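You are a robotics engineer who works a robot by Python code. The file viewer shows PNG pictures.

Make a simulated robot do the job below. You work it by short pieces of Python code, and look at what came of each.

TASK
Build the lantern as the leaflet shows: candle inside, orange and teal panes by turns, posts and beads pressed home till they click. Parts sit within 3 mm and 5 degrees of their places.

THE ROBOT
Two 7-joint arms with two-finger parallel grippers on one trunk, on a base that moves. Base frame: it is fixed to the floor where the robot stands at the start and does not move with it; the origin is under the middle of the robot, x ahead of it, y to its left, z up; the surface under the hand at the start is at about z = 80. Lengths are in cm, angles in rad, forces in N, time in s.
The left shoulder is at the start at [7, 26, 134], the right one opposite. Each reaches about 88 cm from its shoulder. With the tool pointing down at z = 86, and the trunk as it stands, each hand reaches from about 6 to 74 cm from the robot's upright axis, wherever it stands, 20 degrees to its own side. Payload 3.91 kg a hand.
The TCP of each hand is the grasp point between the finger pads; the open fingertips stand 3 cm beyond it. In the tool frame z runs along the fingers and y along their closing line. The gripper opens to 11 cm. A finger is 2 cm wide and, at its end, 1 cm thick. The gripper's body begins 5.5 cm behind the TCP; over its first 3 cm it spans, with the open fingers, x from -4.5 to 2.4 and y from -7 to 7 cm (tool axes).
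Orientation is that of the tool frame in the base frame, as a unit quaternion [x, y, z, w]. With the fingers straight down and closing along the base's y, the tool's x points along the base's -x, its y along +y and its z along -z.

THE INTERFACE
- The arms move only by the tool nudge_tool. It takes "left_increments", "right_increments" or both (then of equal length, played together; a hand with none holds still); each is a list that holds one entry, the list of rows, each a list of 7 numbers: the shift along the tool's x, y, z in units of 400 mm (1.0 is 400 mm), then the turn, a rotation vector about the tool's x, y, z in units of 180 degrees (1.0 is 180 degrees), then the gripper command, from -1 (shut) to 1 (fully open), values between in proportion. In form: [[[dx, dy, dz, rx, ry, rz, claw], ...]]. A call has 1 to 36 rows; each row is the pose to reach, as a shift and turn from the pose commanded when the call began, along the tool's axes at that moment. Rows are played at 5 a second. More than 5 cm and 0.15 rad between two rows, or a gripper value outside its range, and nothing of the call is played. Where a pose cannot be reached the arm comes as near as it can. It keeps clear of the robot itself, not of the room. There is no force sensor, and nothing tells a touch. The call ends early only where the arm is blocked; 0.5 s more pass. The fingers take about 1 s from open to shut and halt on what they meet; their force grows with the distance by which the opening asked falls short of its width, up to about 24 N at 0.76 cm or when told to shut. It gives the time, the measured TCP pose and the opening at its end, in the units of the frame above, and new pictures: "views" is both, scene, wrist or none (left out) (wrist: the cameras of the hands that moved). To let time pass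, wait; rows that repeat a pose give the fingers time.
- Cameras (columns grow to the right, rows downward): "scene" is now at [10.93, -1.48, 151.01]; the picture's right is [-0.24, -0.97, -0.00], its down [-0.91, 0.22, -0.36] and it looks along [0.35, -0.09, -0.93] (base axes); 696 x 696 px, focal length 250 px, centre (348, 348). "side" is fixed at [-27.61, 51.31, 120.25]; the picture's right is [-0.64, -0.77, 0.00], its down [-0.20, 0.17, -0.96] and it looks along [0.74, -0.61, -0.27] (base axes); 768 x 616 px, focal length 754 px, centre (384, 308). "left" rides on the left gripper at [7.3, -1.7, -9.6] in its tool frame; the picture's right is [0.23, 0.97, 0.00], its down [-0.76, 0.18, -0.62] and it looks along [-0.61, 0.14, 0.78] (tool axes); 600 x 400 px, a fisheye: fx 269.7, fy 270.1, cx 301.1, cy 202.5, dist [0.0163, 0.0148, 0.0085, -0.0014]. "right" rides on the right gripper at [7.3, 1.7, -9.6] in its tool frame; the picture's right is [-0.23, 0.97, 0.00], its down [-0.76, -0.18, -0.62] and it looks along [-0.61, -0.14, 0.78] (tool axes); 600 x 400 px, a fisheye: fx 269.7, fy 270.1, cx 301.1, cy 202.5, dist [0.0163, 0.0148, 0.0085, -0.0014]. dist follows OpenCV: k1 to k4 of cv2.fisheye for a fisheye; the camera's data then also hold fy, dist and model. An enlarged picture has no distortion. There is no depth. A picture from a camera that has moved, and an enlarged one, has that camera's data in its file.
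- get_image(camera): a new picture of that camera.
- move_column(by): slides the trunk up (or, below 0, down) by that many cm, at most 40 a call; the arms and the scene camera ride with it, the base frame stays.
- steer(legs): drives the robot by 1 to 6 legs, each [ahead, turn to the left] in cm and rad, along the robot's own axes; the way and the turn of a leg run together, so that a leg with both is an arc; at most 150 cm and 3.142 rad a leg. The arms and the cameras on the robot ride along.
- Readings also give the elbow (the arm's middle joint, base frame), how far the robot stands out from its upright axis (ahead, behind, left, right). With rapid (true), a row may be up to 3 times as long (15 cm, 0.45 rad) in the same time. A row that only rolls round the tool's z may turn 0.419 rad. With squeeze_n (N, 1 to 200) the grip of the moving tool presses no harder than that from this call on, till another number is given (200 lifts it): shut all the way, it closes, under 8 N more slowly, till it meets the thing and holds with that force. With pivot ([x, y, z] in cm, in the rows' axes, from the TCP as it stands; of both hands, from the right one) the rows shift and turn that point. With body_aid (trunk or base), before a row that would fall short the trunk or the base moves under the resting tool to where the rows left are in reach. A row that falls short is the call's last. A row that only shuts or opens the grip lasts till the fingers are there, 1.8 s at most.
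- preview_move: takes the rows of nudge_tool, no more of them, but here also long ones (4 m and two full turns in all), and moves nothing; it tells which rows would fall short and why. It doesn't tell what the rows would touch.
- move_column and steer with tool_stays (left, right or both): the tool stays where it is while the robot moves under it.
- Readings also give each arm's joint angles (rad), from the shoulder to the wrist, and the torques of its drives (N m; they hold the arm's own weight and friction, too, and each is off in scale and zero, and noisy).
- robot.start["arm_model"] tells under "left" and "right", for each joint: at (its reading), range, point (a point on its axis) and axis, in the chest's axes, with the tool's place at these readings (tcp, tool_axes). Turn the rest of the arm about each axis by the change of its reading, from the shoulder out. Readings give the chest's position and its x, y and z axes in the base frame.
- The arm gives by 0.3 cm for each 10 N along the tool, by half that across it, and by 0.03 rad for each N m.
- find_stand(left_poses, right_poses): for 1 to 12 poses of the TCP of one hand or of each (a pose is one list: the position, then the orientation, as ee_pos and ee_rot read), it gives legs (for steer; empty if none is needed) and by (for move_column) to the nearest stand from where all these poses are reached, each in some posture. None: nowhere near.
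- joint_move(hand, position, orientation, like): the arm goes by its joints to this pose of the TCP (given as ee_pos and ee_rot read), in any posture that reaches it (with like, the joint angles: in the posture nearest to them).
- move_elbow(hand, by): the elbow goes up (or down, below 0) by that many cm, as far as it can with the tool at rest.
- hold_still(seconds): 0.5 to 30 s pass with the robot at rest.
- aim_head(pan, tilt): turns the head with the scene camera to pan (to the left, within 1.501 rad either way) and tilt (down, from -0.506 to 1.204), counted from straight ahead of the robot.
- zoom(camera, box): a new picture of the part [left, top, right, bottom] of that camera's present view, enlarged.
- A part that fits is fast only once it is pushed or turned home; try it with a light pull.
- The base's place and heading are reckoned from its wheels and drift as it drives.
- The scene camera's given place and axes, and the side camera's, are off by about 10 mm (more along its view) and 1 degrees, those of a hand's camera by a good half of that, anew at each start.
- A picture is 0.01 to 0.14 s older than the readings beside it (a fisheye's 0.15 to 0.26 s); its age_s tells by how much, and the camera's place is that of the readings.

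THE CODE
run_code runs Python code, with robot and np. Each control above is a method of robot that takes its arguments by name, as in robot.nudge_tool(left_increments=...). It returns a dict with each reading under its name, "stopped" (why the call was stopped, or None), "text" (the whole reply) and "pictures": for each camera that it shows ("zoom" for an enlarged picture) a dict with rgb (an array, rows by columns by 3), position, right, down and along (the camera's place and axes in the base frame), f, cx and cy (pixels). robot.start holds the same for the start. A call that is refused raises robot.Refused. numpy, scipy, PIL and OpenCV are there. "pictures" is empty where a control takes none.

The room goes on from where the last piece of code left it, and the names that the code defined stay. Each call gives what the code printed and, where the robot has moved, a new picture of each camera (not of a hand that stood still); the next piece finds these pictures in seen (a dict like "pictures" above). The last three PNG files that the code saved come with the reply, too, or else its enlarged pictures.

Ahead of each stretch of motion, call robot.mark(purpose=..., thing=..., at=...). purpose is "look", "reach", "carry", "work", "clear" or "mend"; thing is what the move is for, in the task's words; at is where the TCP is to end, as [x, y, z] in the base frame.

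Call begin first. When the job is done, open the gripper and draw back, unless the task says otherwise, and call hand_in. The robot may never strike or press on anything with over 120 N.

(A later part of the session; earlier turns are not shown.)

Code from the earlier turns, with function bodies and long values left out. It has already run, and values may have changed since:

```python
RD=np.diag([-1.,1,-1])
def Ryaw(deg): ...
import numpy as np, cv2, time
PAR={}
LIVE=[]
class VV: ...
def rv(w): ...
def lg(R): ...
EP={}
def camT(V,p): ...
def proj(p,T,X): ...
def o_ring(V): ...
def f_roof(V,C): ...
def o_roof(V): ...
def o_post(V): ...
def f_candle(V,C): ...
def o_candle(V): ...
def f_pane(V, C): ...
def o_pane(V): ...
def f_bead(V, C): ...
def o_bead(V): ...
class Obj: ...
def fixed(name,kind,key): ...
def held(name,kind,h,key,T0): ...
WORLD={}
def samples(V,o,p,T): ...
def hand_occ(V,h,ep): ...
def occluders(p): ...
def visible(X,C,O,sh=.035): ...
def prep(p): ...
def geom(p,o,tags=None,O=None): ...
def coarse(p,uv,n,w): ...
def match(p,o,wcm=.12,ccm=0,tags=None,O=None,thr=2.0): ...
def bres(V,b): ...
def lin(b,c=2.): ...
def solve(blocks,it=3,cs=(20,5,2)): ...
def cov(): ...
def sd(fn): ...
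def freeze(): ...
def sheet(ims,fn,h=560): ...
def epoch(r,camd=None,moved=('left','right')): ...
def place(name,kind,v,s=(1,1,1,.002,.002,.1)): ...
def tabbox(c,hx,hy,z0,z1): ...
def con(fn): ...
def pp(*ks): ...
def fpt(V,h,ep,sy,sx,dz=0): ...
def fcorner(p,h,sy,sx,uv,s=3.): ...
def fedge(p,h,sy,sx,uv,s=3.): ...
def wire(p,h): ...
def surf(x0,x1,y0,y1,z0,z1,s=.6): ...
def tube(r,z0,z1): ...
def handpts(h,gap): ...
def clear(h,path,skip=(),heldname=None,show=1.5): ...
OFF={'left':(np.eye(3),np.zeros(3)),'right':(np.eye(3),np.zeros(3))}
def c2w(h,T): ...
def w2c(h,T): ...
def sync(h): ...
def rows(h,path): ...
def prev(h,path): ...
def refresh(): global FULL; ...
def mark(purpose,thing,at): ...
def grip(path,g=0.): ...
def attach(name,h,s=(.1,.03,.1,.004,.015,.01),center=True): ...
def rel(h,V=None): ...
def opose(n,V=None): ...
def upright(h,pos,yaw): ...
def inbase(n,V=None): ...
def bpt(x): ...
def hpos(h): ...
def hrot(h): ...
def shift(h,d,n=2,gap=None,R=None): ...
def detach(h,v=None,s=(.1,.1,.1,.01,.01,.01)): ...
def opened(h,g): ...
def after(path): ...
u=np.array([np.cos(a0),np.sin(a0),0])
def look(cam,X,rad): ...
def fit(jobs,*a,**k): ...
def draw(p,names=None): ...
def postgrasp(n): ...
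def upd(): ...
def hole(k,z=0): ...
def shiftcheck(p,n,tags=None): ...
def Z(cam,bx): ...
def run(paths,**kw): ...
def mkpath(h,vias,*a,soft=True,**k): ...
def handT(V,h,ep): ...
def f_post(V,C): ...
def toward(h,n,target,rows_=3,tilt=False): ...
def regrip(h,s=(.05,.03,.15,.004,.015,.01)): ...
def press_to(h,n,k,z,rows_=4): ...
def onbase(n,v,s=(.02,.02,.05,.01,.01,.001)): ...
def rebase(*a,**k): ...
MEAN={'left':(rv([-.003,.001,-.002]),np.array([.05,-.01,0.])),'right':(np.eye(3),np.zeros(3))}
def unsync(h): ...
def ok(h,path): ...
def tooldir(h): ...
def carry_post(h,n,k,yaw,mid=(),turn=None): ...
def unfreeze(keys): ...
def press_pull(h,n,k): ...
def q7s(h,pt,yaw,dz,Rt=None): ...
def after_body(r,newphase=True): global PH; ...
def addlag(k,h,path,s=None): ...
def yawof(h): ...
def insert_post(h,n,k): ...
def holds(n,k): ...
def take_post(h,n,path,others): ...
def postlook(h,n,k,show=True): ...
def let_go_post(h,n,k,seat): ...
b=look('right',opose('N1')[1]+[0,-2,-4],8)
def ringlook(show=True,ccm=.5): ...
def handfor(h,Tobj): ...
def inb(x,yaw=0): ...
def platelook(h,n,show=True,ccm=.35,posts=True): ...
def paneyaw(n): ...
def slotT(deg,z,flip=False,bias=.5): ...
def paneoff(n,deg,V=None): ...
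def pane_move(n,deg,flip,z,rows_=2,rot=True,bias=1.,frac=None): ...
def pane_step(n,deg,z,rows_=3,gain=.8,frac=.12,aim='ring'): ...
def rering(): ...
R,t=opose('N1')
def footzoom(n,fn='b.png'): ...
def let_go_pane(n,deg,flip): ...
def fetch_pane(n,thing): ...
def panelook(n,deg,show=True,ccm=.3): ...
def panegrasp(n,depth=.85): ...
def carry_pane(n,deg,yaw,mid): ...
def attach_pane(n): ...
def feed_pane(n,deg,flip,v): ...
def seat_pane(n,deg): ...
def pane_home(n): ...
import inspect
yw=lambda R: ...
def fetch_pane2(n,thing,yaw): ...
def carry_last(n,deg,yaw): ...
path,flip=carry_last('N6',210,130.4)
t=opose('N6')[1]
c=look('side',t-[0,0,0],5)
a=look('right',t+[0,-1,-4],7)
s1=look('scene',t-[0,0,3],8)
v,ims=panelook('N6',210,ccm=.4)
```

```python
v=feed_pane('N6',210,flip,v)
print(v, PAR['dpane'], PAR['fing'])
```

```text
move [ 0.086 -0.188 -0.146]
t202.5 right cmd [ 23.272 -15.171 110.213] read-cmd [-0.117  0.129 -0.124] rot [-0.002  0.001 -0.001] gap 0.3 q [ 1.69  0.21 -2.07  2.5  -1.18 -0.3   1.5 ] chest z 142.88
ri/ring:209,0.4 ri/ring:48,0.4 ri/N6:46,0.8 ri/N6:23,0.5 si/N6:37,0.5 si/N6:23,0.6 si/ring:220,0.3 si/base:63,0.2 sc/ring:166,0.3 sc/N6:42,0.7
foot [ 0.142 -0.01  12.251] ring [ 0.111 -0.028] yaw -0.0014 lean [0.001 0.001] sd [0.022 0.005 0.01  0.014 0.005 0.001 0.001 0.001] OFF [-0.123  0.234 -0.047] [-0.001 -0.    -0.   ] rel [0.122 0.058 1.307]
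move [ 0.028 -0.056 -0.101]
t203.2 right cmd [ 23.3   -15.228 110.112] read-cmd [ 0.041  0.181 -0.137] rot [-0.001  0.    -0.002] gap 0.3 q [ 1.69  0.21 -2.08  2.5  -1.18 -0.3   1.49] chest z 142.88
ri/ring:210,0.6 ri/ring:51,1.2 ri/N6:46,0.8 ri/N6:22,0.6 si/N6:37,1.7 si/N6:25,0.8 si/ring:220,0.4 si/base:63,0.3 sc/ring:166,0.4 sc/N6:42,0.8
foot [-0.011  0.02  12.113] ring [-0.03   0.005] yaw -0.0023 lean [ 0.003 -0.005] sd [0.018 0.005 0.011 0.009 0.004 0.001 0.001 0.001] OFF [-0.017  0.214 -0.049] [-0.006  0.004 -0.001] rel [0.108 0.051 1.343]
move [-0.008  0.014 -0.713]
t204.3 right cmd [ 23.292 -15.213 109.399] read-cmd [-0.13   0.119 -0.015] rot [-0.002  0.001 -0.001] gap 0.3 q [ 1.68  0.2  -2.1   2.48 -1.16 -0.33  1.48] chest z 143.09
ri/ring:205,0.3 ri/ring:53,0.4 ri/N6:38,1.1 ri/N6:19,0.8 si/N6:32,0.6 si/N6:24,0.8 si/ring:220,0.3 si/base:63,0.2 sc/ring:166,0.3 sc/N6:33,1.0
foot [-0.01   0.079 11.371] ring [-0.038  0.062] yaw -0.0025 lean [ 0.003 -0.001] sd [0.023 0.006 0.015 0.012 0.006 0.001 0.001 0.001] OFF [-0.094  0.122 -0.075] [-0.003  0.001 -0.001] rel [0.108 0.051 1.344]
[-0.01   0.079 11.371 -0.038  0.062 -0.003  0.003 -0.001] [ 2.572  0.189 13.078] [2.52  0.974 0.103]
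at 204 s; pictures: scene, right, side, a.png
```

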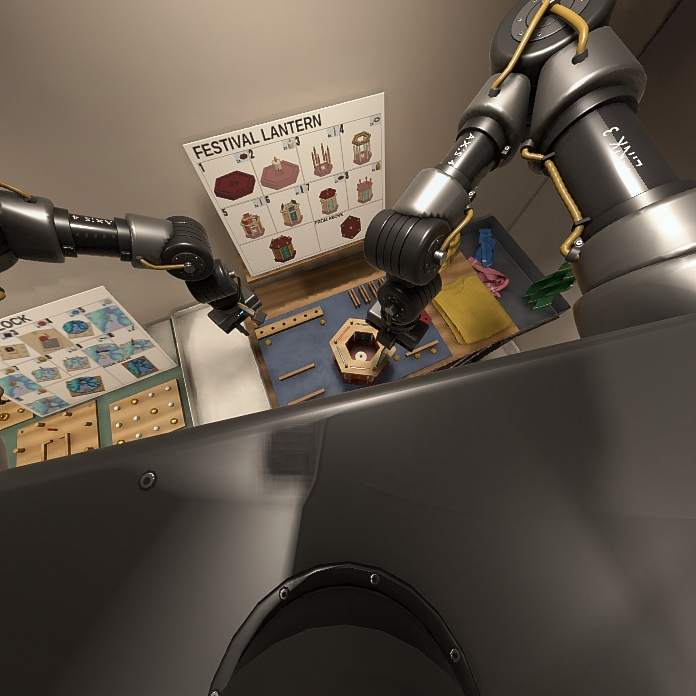

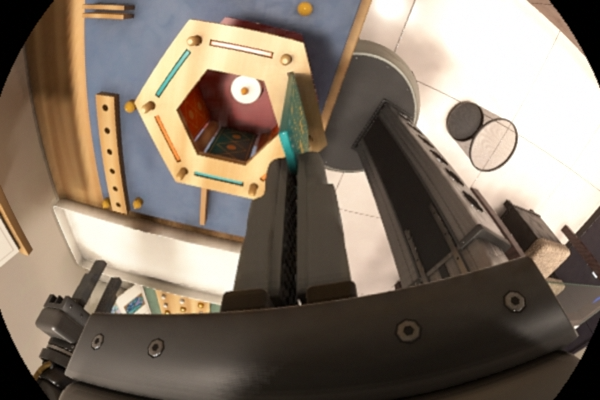

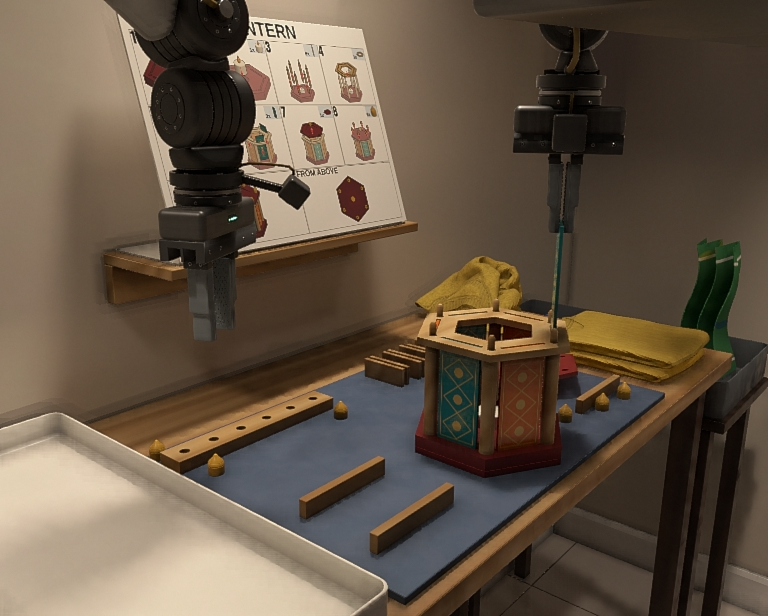

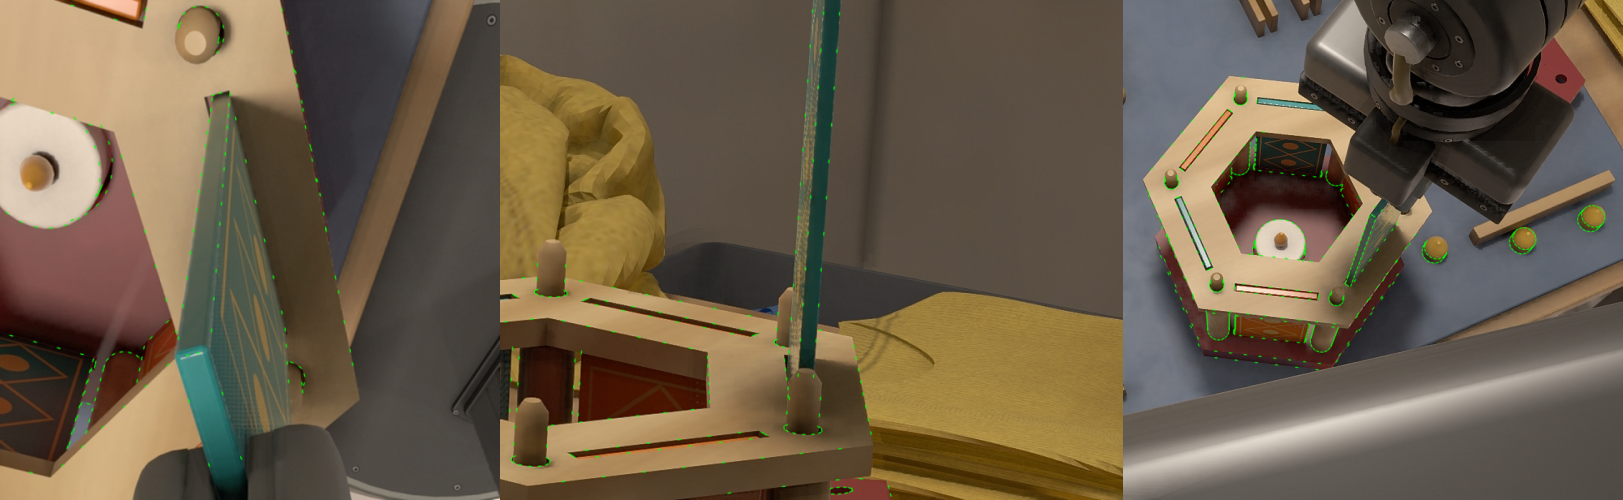

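```python
v=seat_pane('N6',210)
print(v)
```

```text
move [  0.038   0.04  -10.921]
t206.5 right cmd [ 23.33  -15.174  98.477] read-cmd [-0.216  0.205 -0.145] rot [-0.002 -0.001 -0.   ] gap 0.3 q [ 1.39  0.23 -2.2   2.22 -1.11 -0.54  1.22] chest z 142.92
ri/ring:173,0.6 ri/ring:35,0.6 ri/N6:10,0.6 si/N6:9,1.5 si/ring:210,0.3 si/base:64,0.2 sc/ring:158,0.4 sc/N6:6,1.2
foot [ 0.026 -0.038  0.611] ring [ 0.054 -0.038] yaw -0.0046 lean [ 0.007 -0.001] sd [0.045 0.038 0.012 0.019 0.009 0.002 0.003 0.003] OFF [-0.107  0.248  0.062] [-0.004  0.    -0.002] rel [0.122 0.047 1.32 ]
tip gap 0.6832228351030345 to -0.032125266103636675
move [-0.006 -0.024 -0.643]
t207.4 right cmd [ 23.324 -15.198  97.834] read-cmd [-0.06   0.19   0.087] rot [-0.    -0.002 -0.001] gap 0.3 q [ 1.38  0.23 -2.21  2.21 -1.1  -0.54  1.2 ] chest z 142.93
ri/ring:173,0.6 ri/ring:35,0.6 ri/N6:8,0.9 si/N6:6,2.0 si/ring:210,0.3 si/base:63,0.2 sc/ring:157,0.3 sc/N6:4,0.6
foot [ 0.05  -0.069 -0.082] ring [ 0.052 -0.058] yaw -0.0095 lean [ 0.005 -0.001] sd [0.061 0.041 0.016 0.016 0.008 0.002 0.004 0.003] OFF [-0.073  0.257  0.061] [-0.004 -0.001 -0.003] rel [0.099 0.04  1.367]
[ 0.05  -0.069 -0.082  0.052 -0.058 -0.01   0.005 -0.001]
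at 207 s; pictures: scene, right, side, b.png
```

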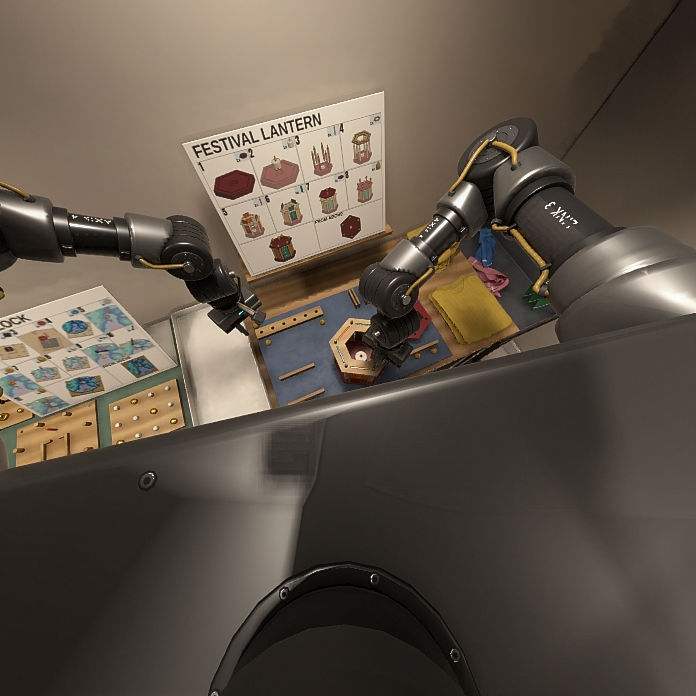

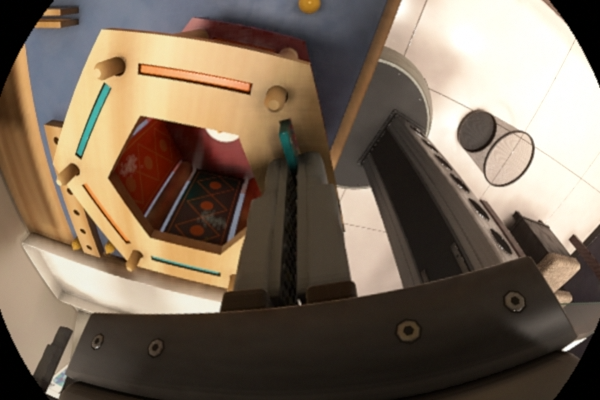

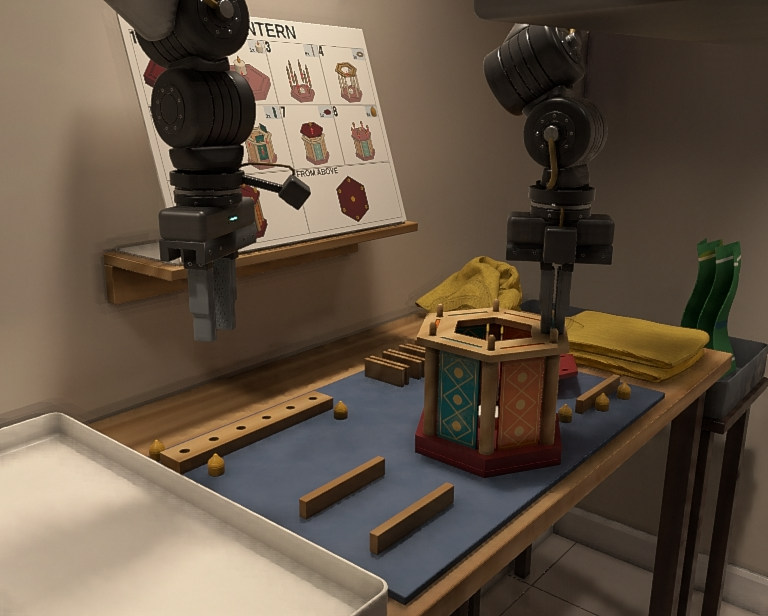

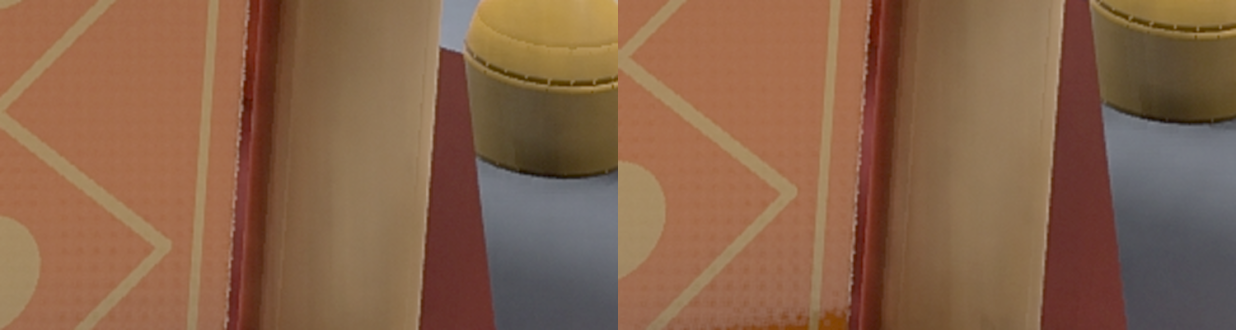

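```python
let_go_pane('N6',210,flip)
```

```text
t208.0 right cmd [ 23.324 -15.198  97.834] read-cmd [0.048 0.317 0.061] rot [-0.001 -0.002 -0.002] gap 2.15 q [ 1.38  0.23 -2.2   2.21 -1.1  -0.54  1.2 ] chest z 142.93
at 208 s; pictures: scene, right, side, a.png
```

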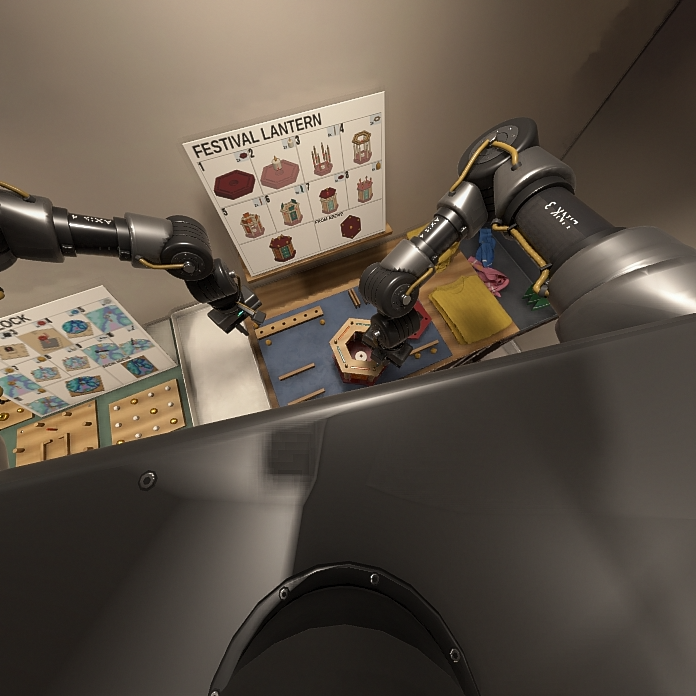

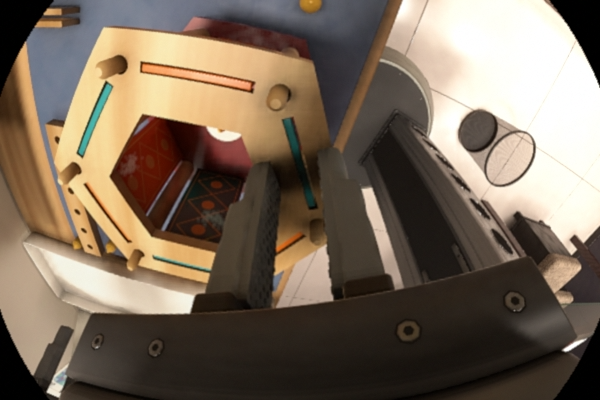

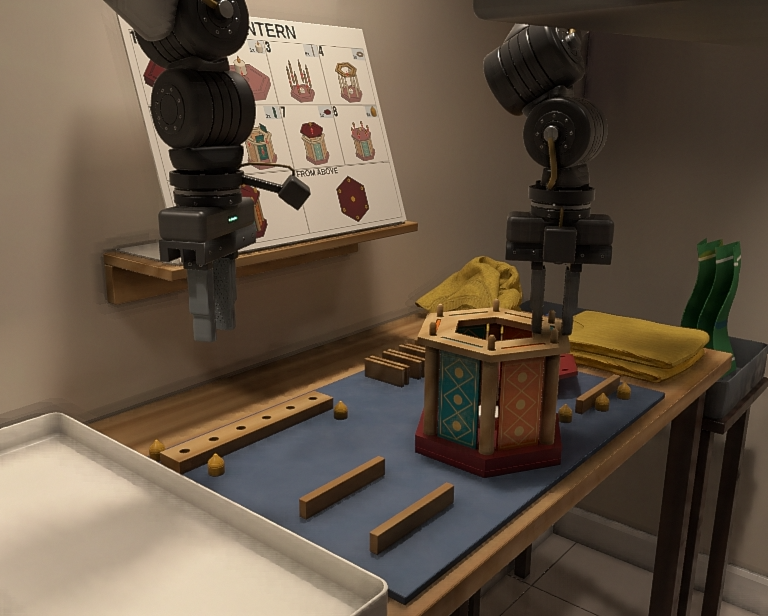

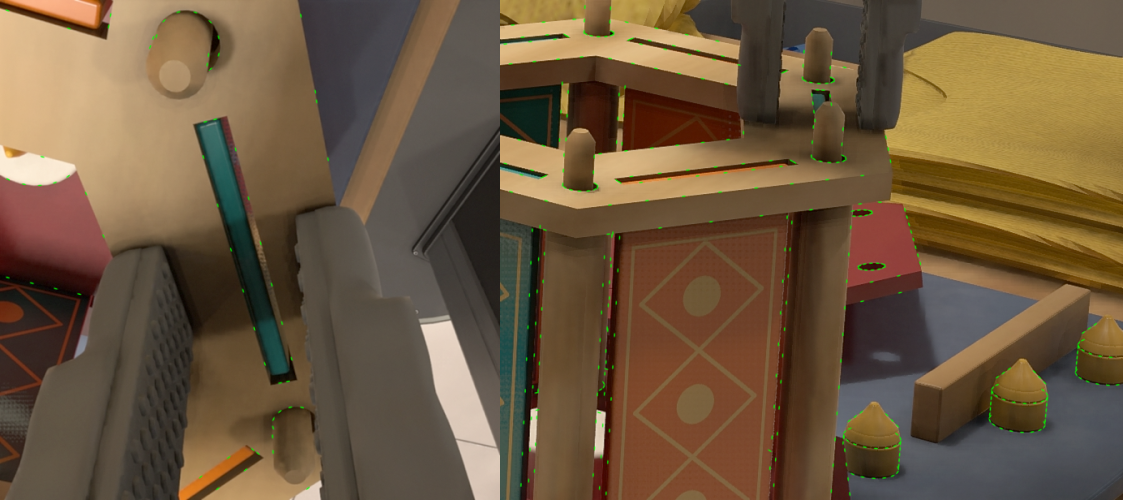

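```python
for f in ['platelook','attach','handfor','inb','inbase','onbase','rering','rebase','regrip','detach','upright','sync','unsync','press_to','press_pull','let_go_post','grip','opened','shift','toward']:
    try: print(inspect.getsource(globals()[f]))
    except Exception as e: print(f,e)
print(opose('roof'), {k:v for k,v in PAR.items() if k.startswith('d')})
print(WORLD['roof'].__dict__.keys())
```

```text
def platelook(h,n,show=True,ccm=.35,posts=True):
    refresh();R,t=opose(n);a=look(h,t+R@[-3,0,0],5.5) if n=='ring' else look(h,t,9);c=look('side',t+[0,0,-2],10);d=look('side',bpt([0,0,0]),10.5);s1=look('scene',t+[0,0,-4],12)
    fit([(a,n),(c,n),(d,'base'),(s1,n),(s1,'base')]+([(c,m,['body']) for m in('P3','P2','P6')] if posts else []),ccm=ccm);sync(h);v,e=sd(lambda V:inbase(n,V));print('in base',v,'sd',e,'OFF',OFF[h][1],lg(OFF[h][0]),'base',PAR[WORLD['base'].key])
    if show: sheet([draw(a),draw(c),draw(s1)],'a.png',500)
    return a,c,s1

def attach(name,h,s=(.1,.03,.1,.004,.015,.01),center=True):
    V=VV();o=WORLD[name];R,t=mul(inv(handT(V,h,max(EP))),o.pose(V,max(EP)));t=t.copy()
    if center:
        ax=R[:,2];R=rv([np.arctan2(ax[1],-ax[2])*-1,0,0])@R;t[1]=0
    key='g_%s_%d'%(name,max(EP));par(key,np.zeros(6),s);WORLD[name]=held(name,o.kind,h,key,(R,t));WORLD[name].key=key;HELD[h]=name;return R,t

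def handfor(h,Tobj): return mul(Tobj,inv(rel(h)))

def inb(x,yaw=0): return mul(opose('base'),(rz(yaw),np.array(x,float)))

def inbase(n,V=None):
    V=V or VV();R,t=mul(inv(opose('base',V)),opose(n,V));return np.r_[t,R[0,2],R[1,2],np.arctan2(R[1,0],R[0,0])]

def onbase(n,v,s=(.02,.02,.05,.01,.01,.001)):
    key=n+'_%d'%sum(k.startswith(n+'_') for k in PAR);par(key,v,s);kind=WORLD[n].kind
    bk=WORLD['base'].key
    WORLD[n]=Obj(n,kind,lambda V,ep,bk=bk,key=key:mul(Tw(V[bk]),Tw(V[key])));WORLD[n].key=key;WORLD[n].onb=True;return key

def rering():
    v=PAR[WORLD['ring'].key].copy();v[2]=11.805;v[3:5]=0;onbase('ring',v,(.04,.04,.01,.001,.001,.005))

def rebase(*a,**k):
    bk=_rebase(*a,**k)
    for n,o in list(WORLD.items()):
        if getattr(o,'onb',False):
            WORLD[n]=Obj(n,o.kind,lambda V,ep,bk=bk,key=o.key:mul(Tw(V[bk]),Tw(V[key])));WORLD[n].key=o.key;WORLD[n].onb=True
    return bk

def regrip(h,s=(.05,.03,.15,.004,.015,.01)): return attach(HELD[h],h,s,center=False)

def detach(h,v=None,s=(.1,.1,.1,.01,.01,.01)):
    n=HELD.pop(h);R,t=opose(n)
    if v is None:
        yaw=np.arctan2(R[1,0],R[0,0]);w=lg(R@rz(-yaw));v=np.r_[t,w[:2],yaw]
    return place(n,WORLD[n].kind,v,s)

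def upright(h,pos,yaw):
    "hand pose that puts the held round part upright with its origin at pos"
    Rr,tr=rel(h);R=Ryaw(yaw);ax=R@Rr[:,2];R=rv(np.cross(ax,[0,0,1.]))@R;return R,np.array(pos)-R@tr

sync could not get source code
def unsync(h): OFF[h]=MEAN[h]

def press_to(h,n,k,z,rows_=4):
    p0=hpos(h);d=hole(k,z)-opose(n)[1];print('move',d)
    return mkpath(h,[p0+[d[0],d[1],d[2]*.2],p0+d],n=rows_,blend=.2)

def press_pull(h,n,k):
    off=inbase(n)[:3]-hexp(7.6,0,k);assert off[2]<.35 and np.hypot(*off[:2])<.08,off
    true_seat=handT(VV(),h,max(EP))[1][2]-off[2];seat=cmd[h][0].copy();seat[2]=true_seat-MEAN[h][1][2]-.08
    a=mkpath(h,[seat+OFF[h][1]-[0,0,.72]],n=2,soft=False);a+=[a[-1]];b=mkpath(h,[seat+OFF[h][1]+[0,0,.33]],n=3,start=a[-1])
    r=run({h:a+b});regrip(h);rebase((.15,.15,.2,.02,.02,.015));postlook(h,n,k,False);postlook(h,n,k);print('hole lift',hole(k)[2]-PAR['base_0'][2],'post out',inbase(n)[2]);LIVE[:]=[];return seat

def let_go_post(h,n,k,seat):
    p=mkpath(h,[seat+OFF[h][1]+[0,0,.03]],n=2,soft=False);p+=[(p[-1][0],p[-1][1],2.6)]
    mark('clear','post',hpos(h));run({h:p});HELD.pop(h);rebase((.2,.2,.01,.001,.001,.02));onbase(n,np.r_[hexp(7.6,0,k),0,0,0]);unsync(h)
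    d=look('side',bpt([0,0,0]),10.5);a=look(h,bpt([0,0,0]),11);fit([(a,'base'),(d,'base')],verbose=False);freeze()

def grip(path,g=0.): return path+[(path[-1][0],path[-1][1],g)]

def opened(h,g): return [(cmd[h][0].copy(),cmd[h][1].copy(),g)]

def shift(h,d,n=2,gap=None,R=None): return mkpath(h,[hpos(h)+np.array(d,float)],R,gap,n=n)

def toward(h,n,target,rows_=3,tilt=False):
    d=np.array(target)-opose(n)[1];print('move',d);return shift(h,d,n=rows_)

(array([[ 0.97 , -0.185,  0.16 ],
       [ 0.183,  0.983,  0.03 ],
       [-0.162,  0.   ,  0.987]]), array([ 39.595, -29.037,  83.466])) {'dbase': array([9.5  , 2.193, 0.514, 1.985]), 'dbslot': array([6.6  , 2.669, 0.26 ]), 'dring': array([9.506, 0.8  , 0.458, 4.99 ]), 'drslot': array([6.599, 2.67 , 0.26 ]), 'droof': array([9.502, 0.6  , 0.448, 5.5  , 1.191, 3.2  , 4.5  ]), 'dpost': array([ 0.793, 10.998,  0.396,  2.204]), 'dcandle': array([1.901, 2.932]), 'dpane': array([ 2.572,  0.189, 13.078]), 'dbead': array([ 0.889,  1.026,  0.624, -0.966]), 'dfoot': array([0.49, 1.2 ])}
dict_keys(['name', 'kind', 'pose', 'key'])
at 208 s; pictures: none, as the robot has not moved
```

```python
z1=robot.zoom(camera='side',box=[285,100,400,175])['pictures']['zoom']['rgb']
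z2=robot.zoom(camera='side',box=[235,160,400,250])['pictures']['zoom']['rgb']
z3=robot.zoom(camera='scene',box=[385,290,450,365])['pictures']['zoom']['rgb']
from PIL import Image
def rs_(im,h): 
    im=Image.fromarray(np.asarray(im));return np.asarray(im.resize((int(im.width*h/im.height),h)))
Image.fromarray(np.hstack([rs_(z1,420),rs_(z2,420),rs_(z3,420)])).save('a.png')
```

```text
at 208 s; pictures: a.png
```

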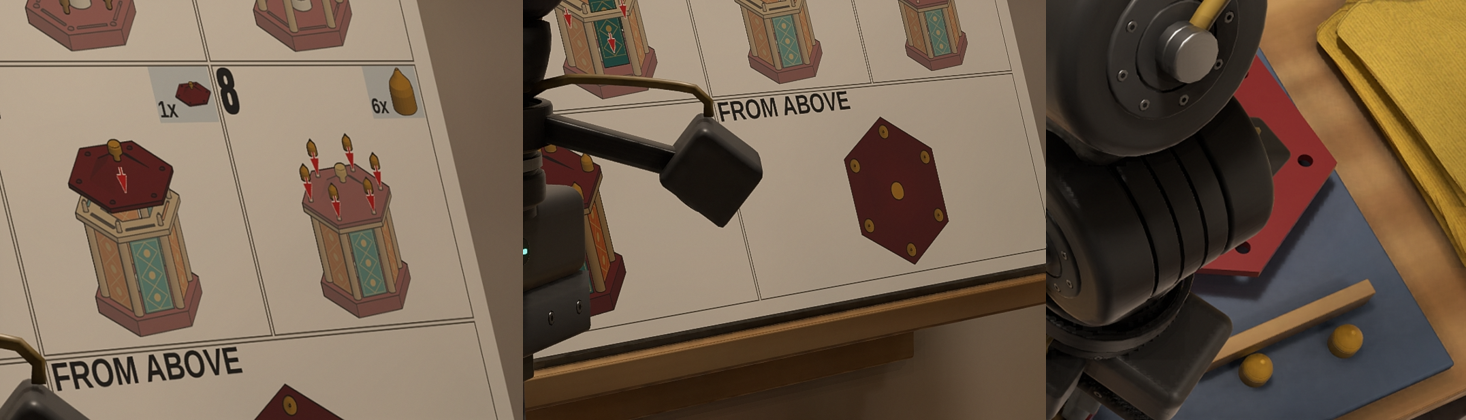

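```python
def roofgrasp(up=0.,yaw=143.7,tip=3.25):
    R,t=opose('roof');nz=R[:,2];Rt=rv(np.cross([0,0,1.],nz)/np.linalg.norm(np.cross([0,0,1.],nz))*np.arccos(nz[2]))
    return Rt@Ryaw(yaw),t+nz*(tip+PAR['fing'][0]+up)
unsync('right');R1,p1=roofgrasp(2.8);p0=hpos('right');print(p1)
path=mkpath('right',[p0+[0,0,3.6],[35.5,-26.5,p0[2]+3.6],p1+opose('roof')[0][:,2]*2.5,p1],R1,4.6,blend=2.5,v=3.,w=.145,rs=(.15,.85),gs=(.2,.7))
c=clear('right',path[1:]);print(len(path),c);assert min(c.values())>.2;ok('right',path)
mark('reach','roof',roofgrasp()[1]);run({'right':path})
refresh();R,t=opose('roof');a=look('right',t,10);b=look('right',t+R[:,2]*3.6,3);s1=look('scene',t,11);c=look('side',t+[0,0,1],10)
fit([(a,'roof'),(s1,'roof')]);print(opose('roof'),PAR['droof']);sheet([draw(a),draw(b),draw(s1)],'a.png',500)
```

```text
[ 40.964 -28.781  91.923]
15 {}
Traceback (most recent call last):
  File "code110", line 6, in <module>
    c=clear('right',path[1:]);print(len(path),c);assert min(c.values())>.2;ok('right',path)
                                                        ~~~^^^^^^^^^^^^
ValueError: min() iterable argument is empty
at 208 s; pictures: none, as the robot has not moved
```

```python
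ok('right',path)
mark('reach','roof',roofgrasp()[1]);run({'right':path})
refresh();R,t=opose('roof');a=look('right',t,10);b=look('right',t+R[:,2]*3.6,3);s1=look('scene',t,11)
fit([(a,'roof'),(s1,'roof')]);print(opose('roof'),PAR['droof']);sheet([draw(a),draw(b),draw(s1)],'a.png',500)
```

```text
t211.2 right cmd [ 41.005 -28.785  91.909] read-cmd [-0.059  0.118  0.002] rot [-0.001  0.002 -0.002] gap 4.61 q [ 1.37  0.47 -2.19  1.42 -0.96  0.04  0.04] chest z 142.91
ri/roof:108,0.3 sc/roof:114,0.3
(array([[ 0.97 , -0.185,  0.16 ],
       [ 0.183,  0.983,  0.03 ],
       [-0.162,  0.   ,  0.987]]), array([ 39.601, -29.038,  83.465])) [9.503 0.599 0.447 5.5   1.191 3.2   4.5  ]
at 211 s; pictures: scene, right, side, a.png
```

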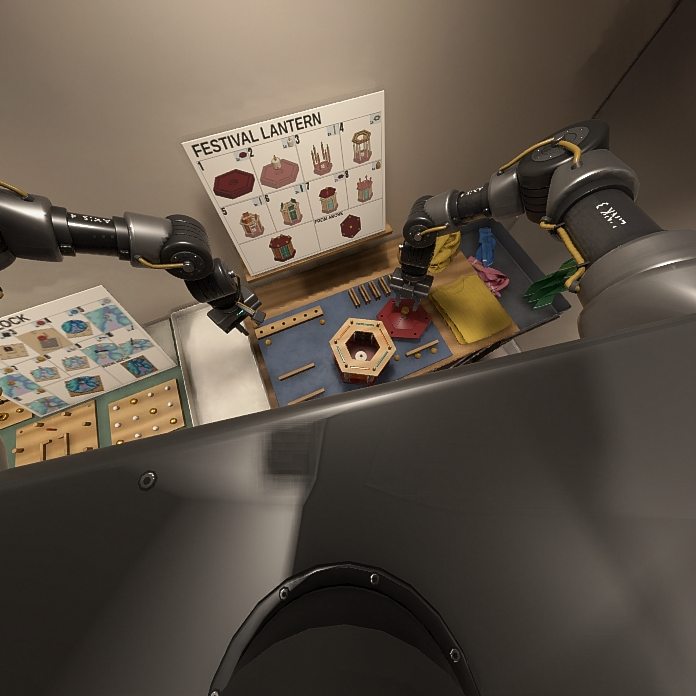

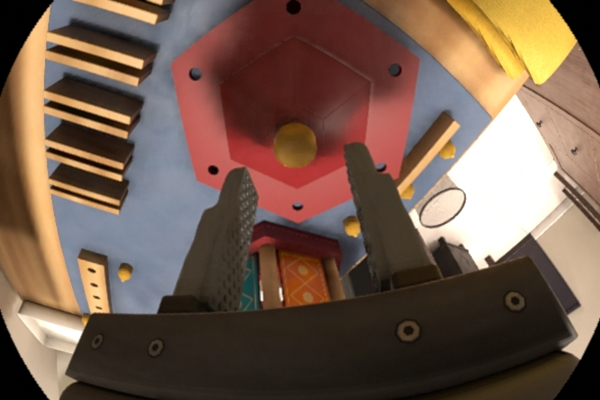

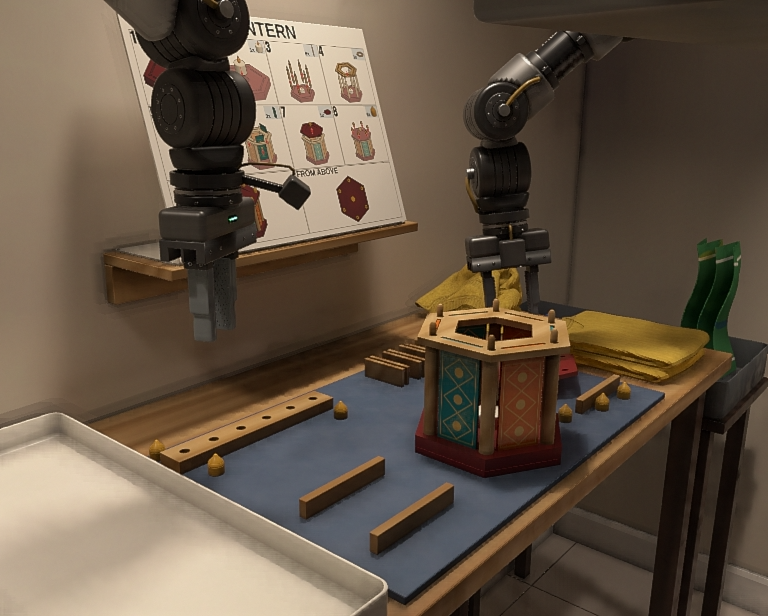

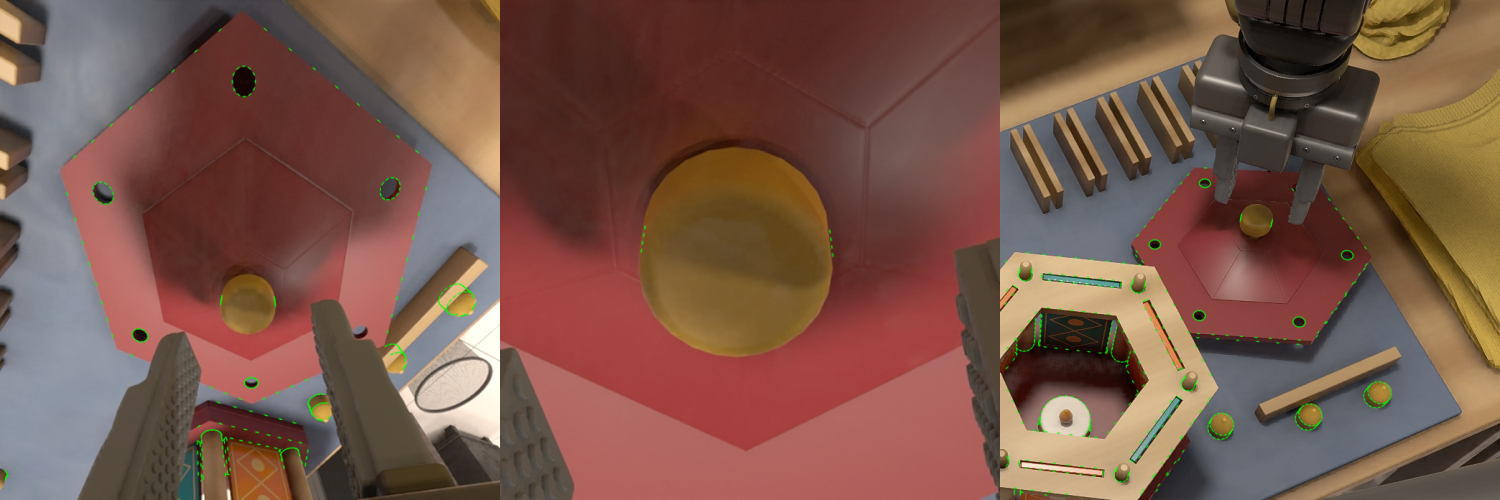

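```python
def over(p,T,items,gamma=.6):
    im=np.ascontiguousarray((255*(p['rgb']/255.)**gamma).astype(np.uint8));V=VV();C=camT(V,p);R,t=T
    for it in items:
        r,z,col=it[:3];nn=it[3] if len(it)>3 else 48
        an=np.arange(nn+1)*2*np.pi/nn;Q=np.c_[r*np.cos(an),r*np.sin(an),np.full(nn+1,z)]@R.T+t
        uv=proj(p,C,Q)-.5;cv2.polylines(im,[(uv*16).astype(np.int32)],False,col,1,cv2.LINE_AA,4)
    return im
T=opose('roof');s2=look('scene',T[1]+T[0][:,2]*3.5,4)
it=[(1.19,3.2,(0,255,0)),(1.19,4.5,(0,255,255)),(2.2,2.0,(255,255,255),6)]
sheet([over(b,T,it),over(s2,T,it)],'a.png',600)
```

```text
at 211 s; pictures: a.png
```

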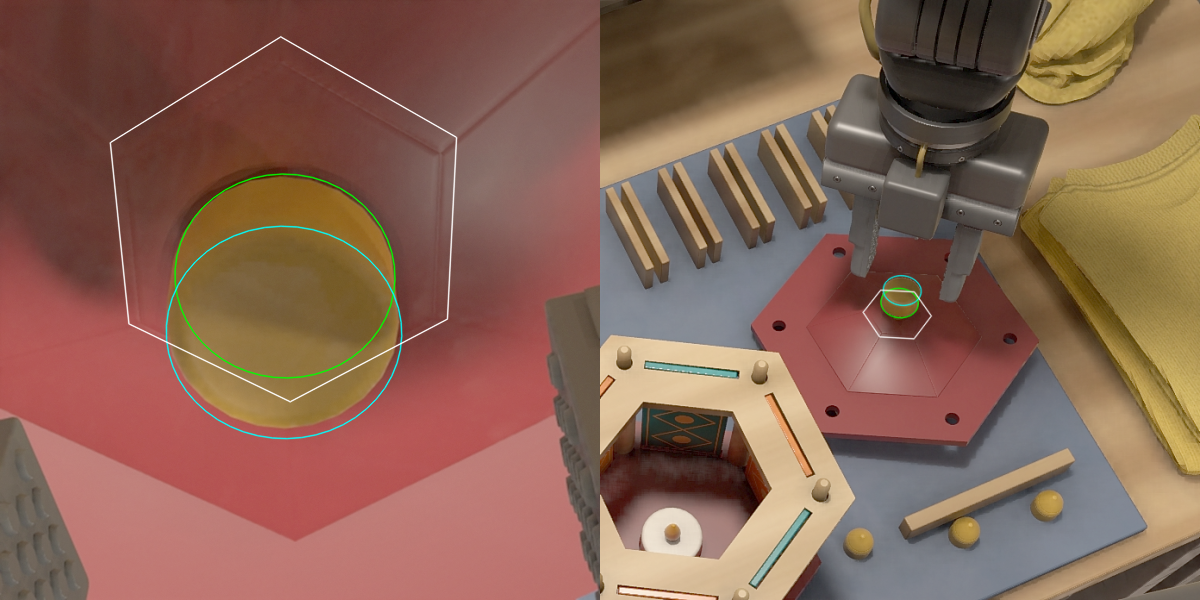

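```python
freeze();sync('right');R1,p1=roofgrasp(0,tip=2.7);print(p1,OFF['right'][1])
OFF['right']=(OFF['right'][0],.5*(OFF['right'][1]+MEAN['right'][1]))
path=mkpath('right',[p1],R1,None,n=3)
run({'right':grip(path)})
attach('roof','right',(.1,.1,.1,.015,.015,.015),center=False)
refresh();R,t=opose('roof');a=look('right',t,10);b=look('right',t+R[:,2]*3.6,3);s1=look('scene',t,11)
fit([(a,'roof'),(s1,'roof')]);print(opose('roof'),'rel',rel('right')[1],rel('right')[0][:,2]);sheet([draw(a),draw(b),draw(s1)],'a.png',500)
```

```text
[ 40.434 -28.882  88.615] [-0.24   0.058  0.114]
t212.9 right cmd [ 40.575 -28.913  88.552] read-cmd [0.031 0.156 0.004] rot [ 0.002 -0.005 -0.   ] gap 2.27 q [ 1.3   0.45 -2.2   1.34 -0.9   0.02  0.  ] chest z 142.91
ri/roof:113,0.5 sc/roof:87,0.2
(array([[ 0.97 , -0.184,  0.158],
       [ 0.181,  0.983,  0.03 ],
       [-0.161,  0.   ,  0.987]]), array([ 39.799, -28.986,  83.554])) rel [0.084 0.049 5.067] [ 0.004 -0.007 -1.   ]
at 213 s; pictures: scene, right, side, a.png
```

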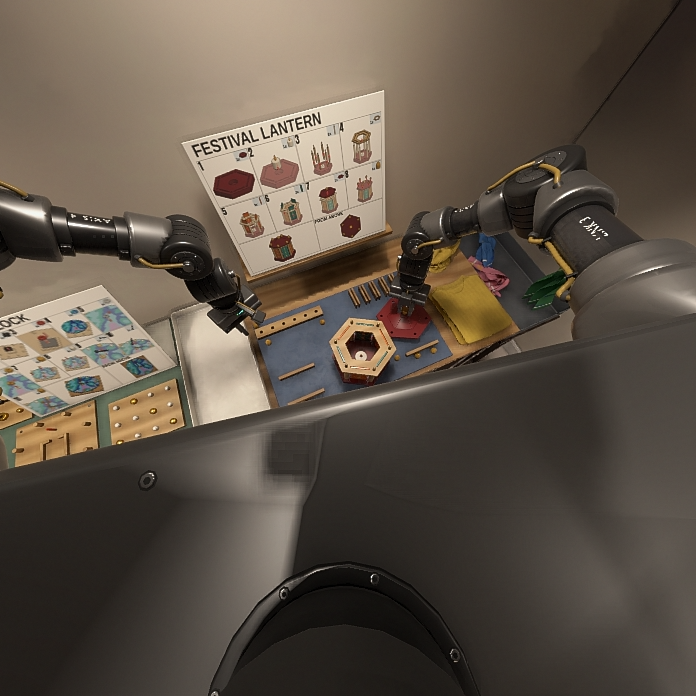

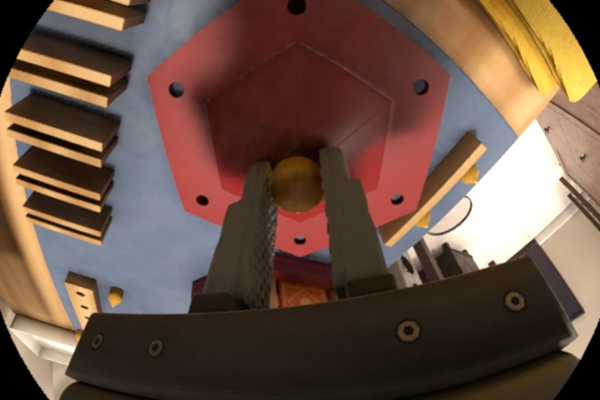

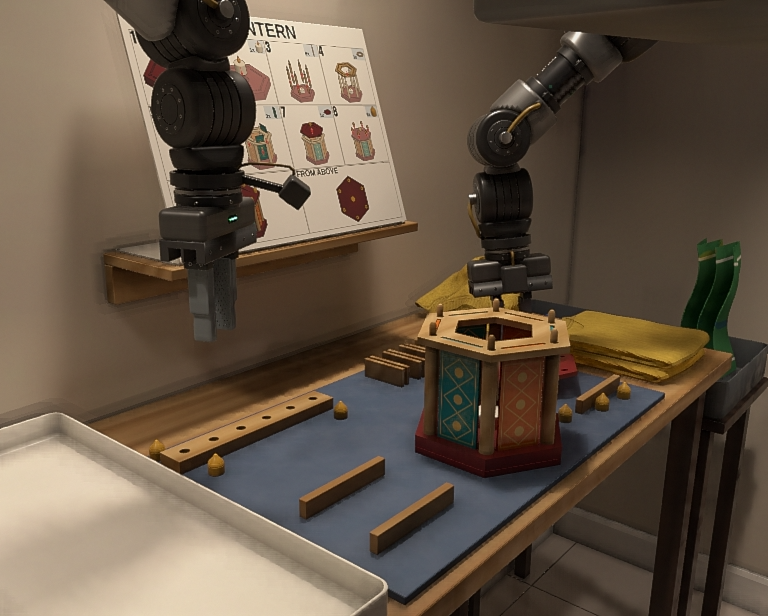

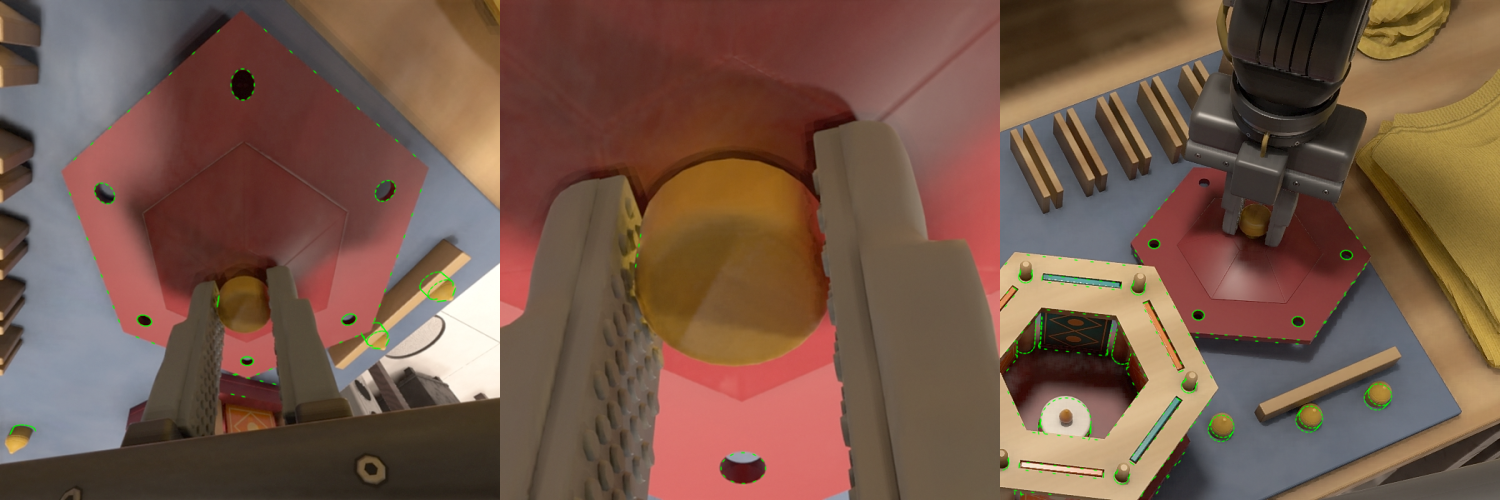

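```python
LIVE[:]=[];regrip('right',(.08,.05,.12,.015,.025,.015));unsync('right')
rr=inbase('ring');print('ring',rr)
R1,p1=handfor('right',inb([0,0,14.35],0));p0=hpos('right');print(p1,yw(R1))
path=mkpath('right',[p0+[.3,-.4,p1[2]-p0[2]+1.9],p1+[0,0,1.9],p1],R1,blend=2.,v=2.6,w=.1,rs=(.08,.5))
c=clear('right',path[2:],heldname='roof');print(len(path),c);assert min(list(c.values())+[9])>.3;ok('right',path)
mark('carry','roof',p1-[0,0,1.95]);run({'right':path});rering()
a,c,s1=platelook('right','roof')
```

```text
ring [-0.009  0.052 11.805  0.     0.    -0.001]
[ 28.236 -10.843 102.952] 143.52737262511314
20 {'*P5': 1.22, '*P3': 1.23, '*P4': 1.23, '*P2': 1.24, '*P1': 1.25, '*P6': 1.26}
t217.3 right cmd [ 28.278 -10.847 102.939] read-cmd [0.057 0.064 0.045] rot [0.001 0.004 0.001] gap 2.27 q [ 1.51  0.19 -2.06  2.14 -1.16 -0.32  0.97] chest z 142.89
ri/roof:115,0.5 si/roof:115,0.2 si/base:64,0.2 sc/roof:93,0.4 sc/base:53,0.5 si/P3:14,1.4 si/P2:8,0.2 si/P6:11,2.3
in base [ 0.062  0.055 14.328  0.002 -0.001 -0.   ] sd [0.009 0.014 0.006 0.001 0.001 0.001] OFF [ 0.017  0.06  -0.004] [0.002 0.003 0.   ] base [ 28.323 -10.908  83.536   0.     -0.001   0.181]
at 217 s; pictures: scene, right, side, a.png
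```

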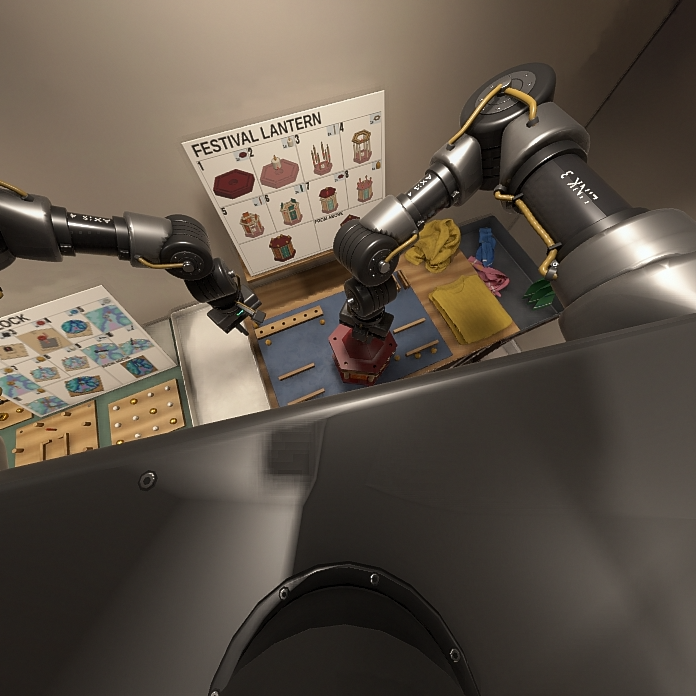

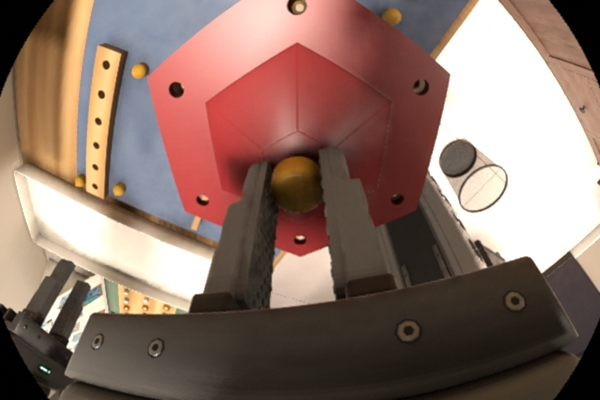

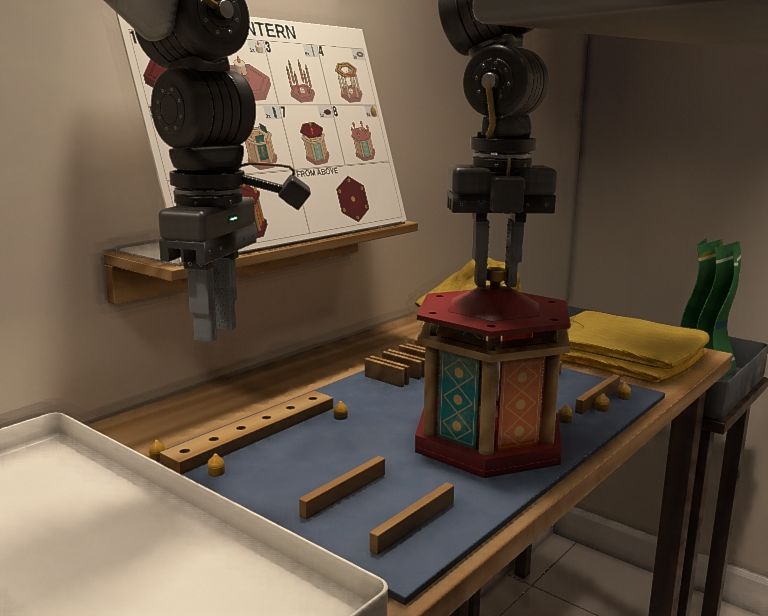

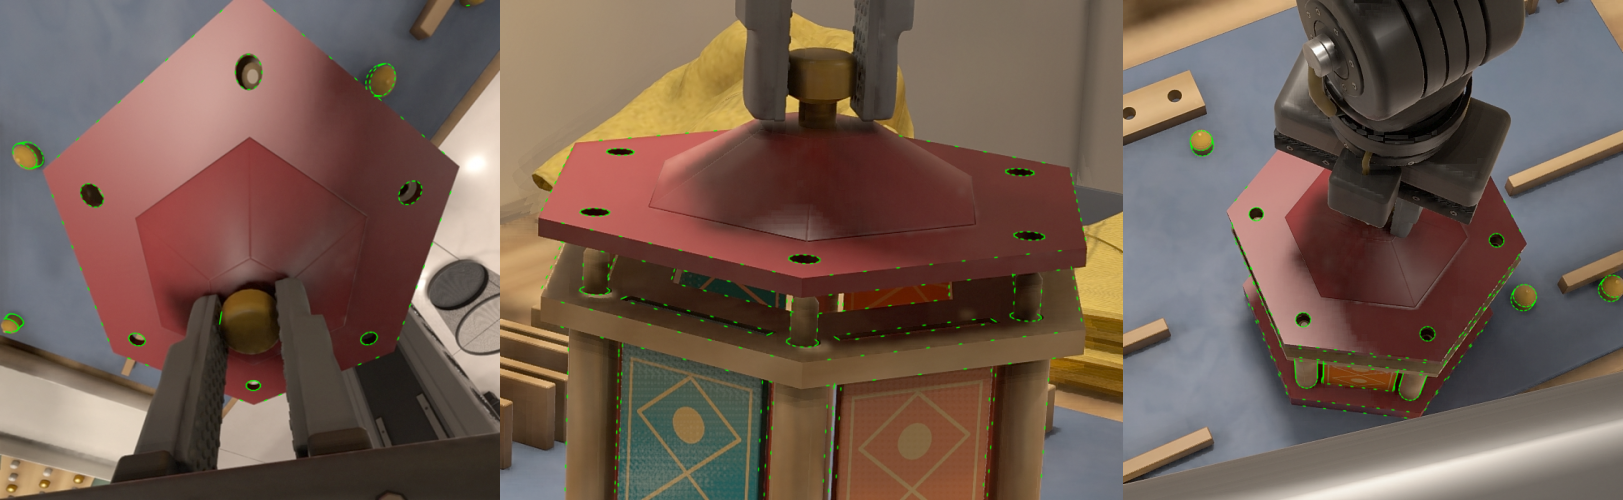

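```python
freeze();vv=inbase('roof');d=opose('base')[0]@np.r_[-.6*vv[0],-.6*(vv[1]-.02),12.42-vv[2]];print(d)
p0=hpos('right');path=mkpath('right',[p0+[d[0],d[1],.2*d[2]],p0+d],n=4,blend=.2)
run({'right':path});regrip('right',(.04,.04,.06,.008,.012,.01));rering()
a,c,s1=platelook('right','roof',posts=False)
```

```text
[-0.032 -0.027 -1.908]
t218.3 right cmd [ 28.246 -10.873 101.031] read-cmd [ 0.036  0.119 -0.034] rot [0.    0.005 0.002] gap 2.27 q [ 1.47  0.18 -2.08  2.1  -1.15 -0.35  0.93] chest z 142.73
ri/roof:86,0.7 si/roof:90,0.4 si/base:63,0.3 sc/roof:77,0.7 sc/base:53,0.5
in base [ 0.013  0.104 12.463 -0.001  0.007 -0.001] sd [0.009 0.013 0.006 0.001 0.001 0.001] OFF [-0.05   0.187  0.061] [0.003 0.01  0.001] base [ 28.324 -10.909  83.535   0.     -0.001   0.181]
at 218 s; pictures: scene, right, side, a.png
```

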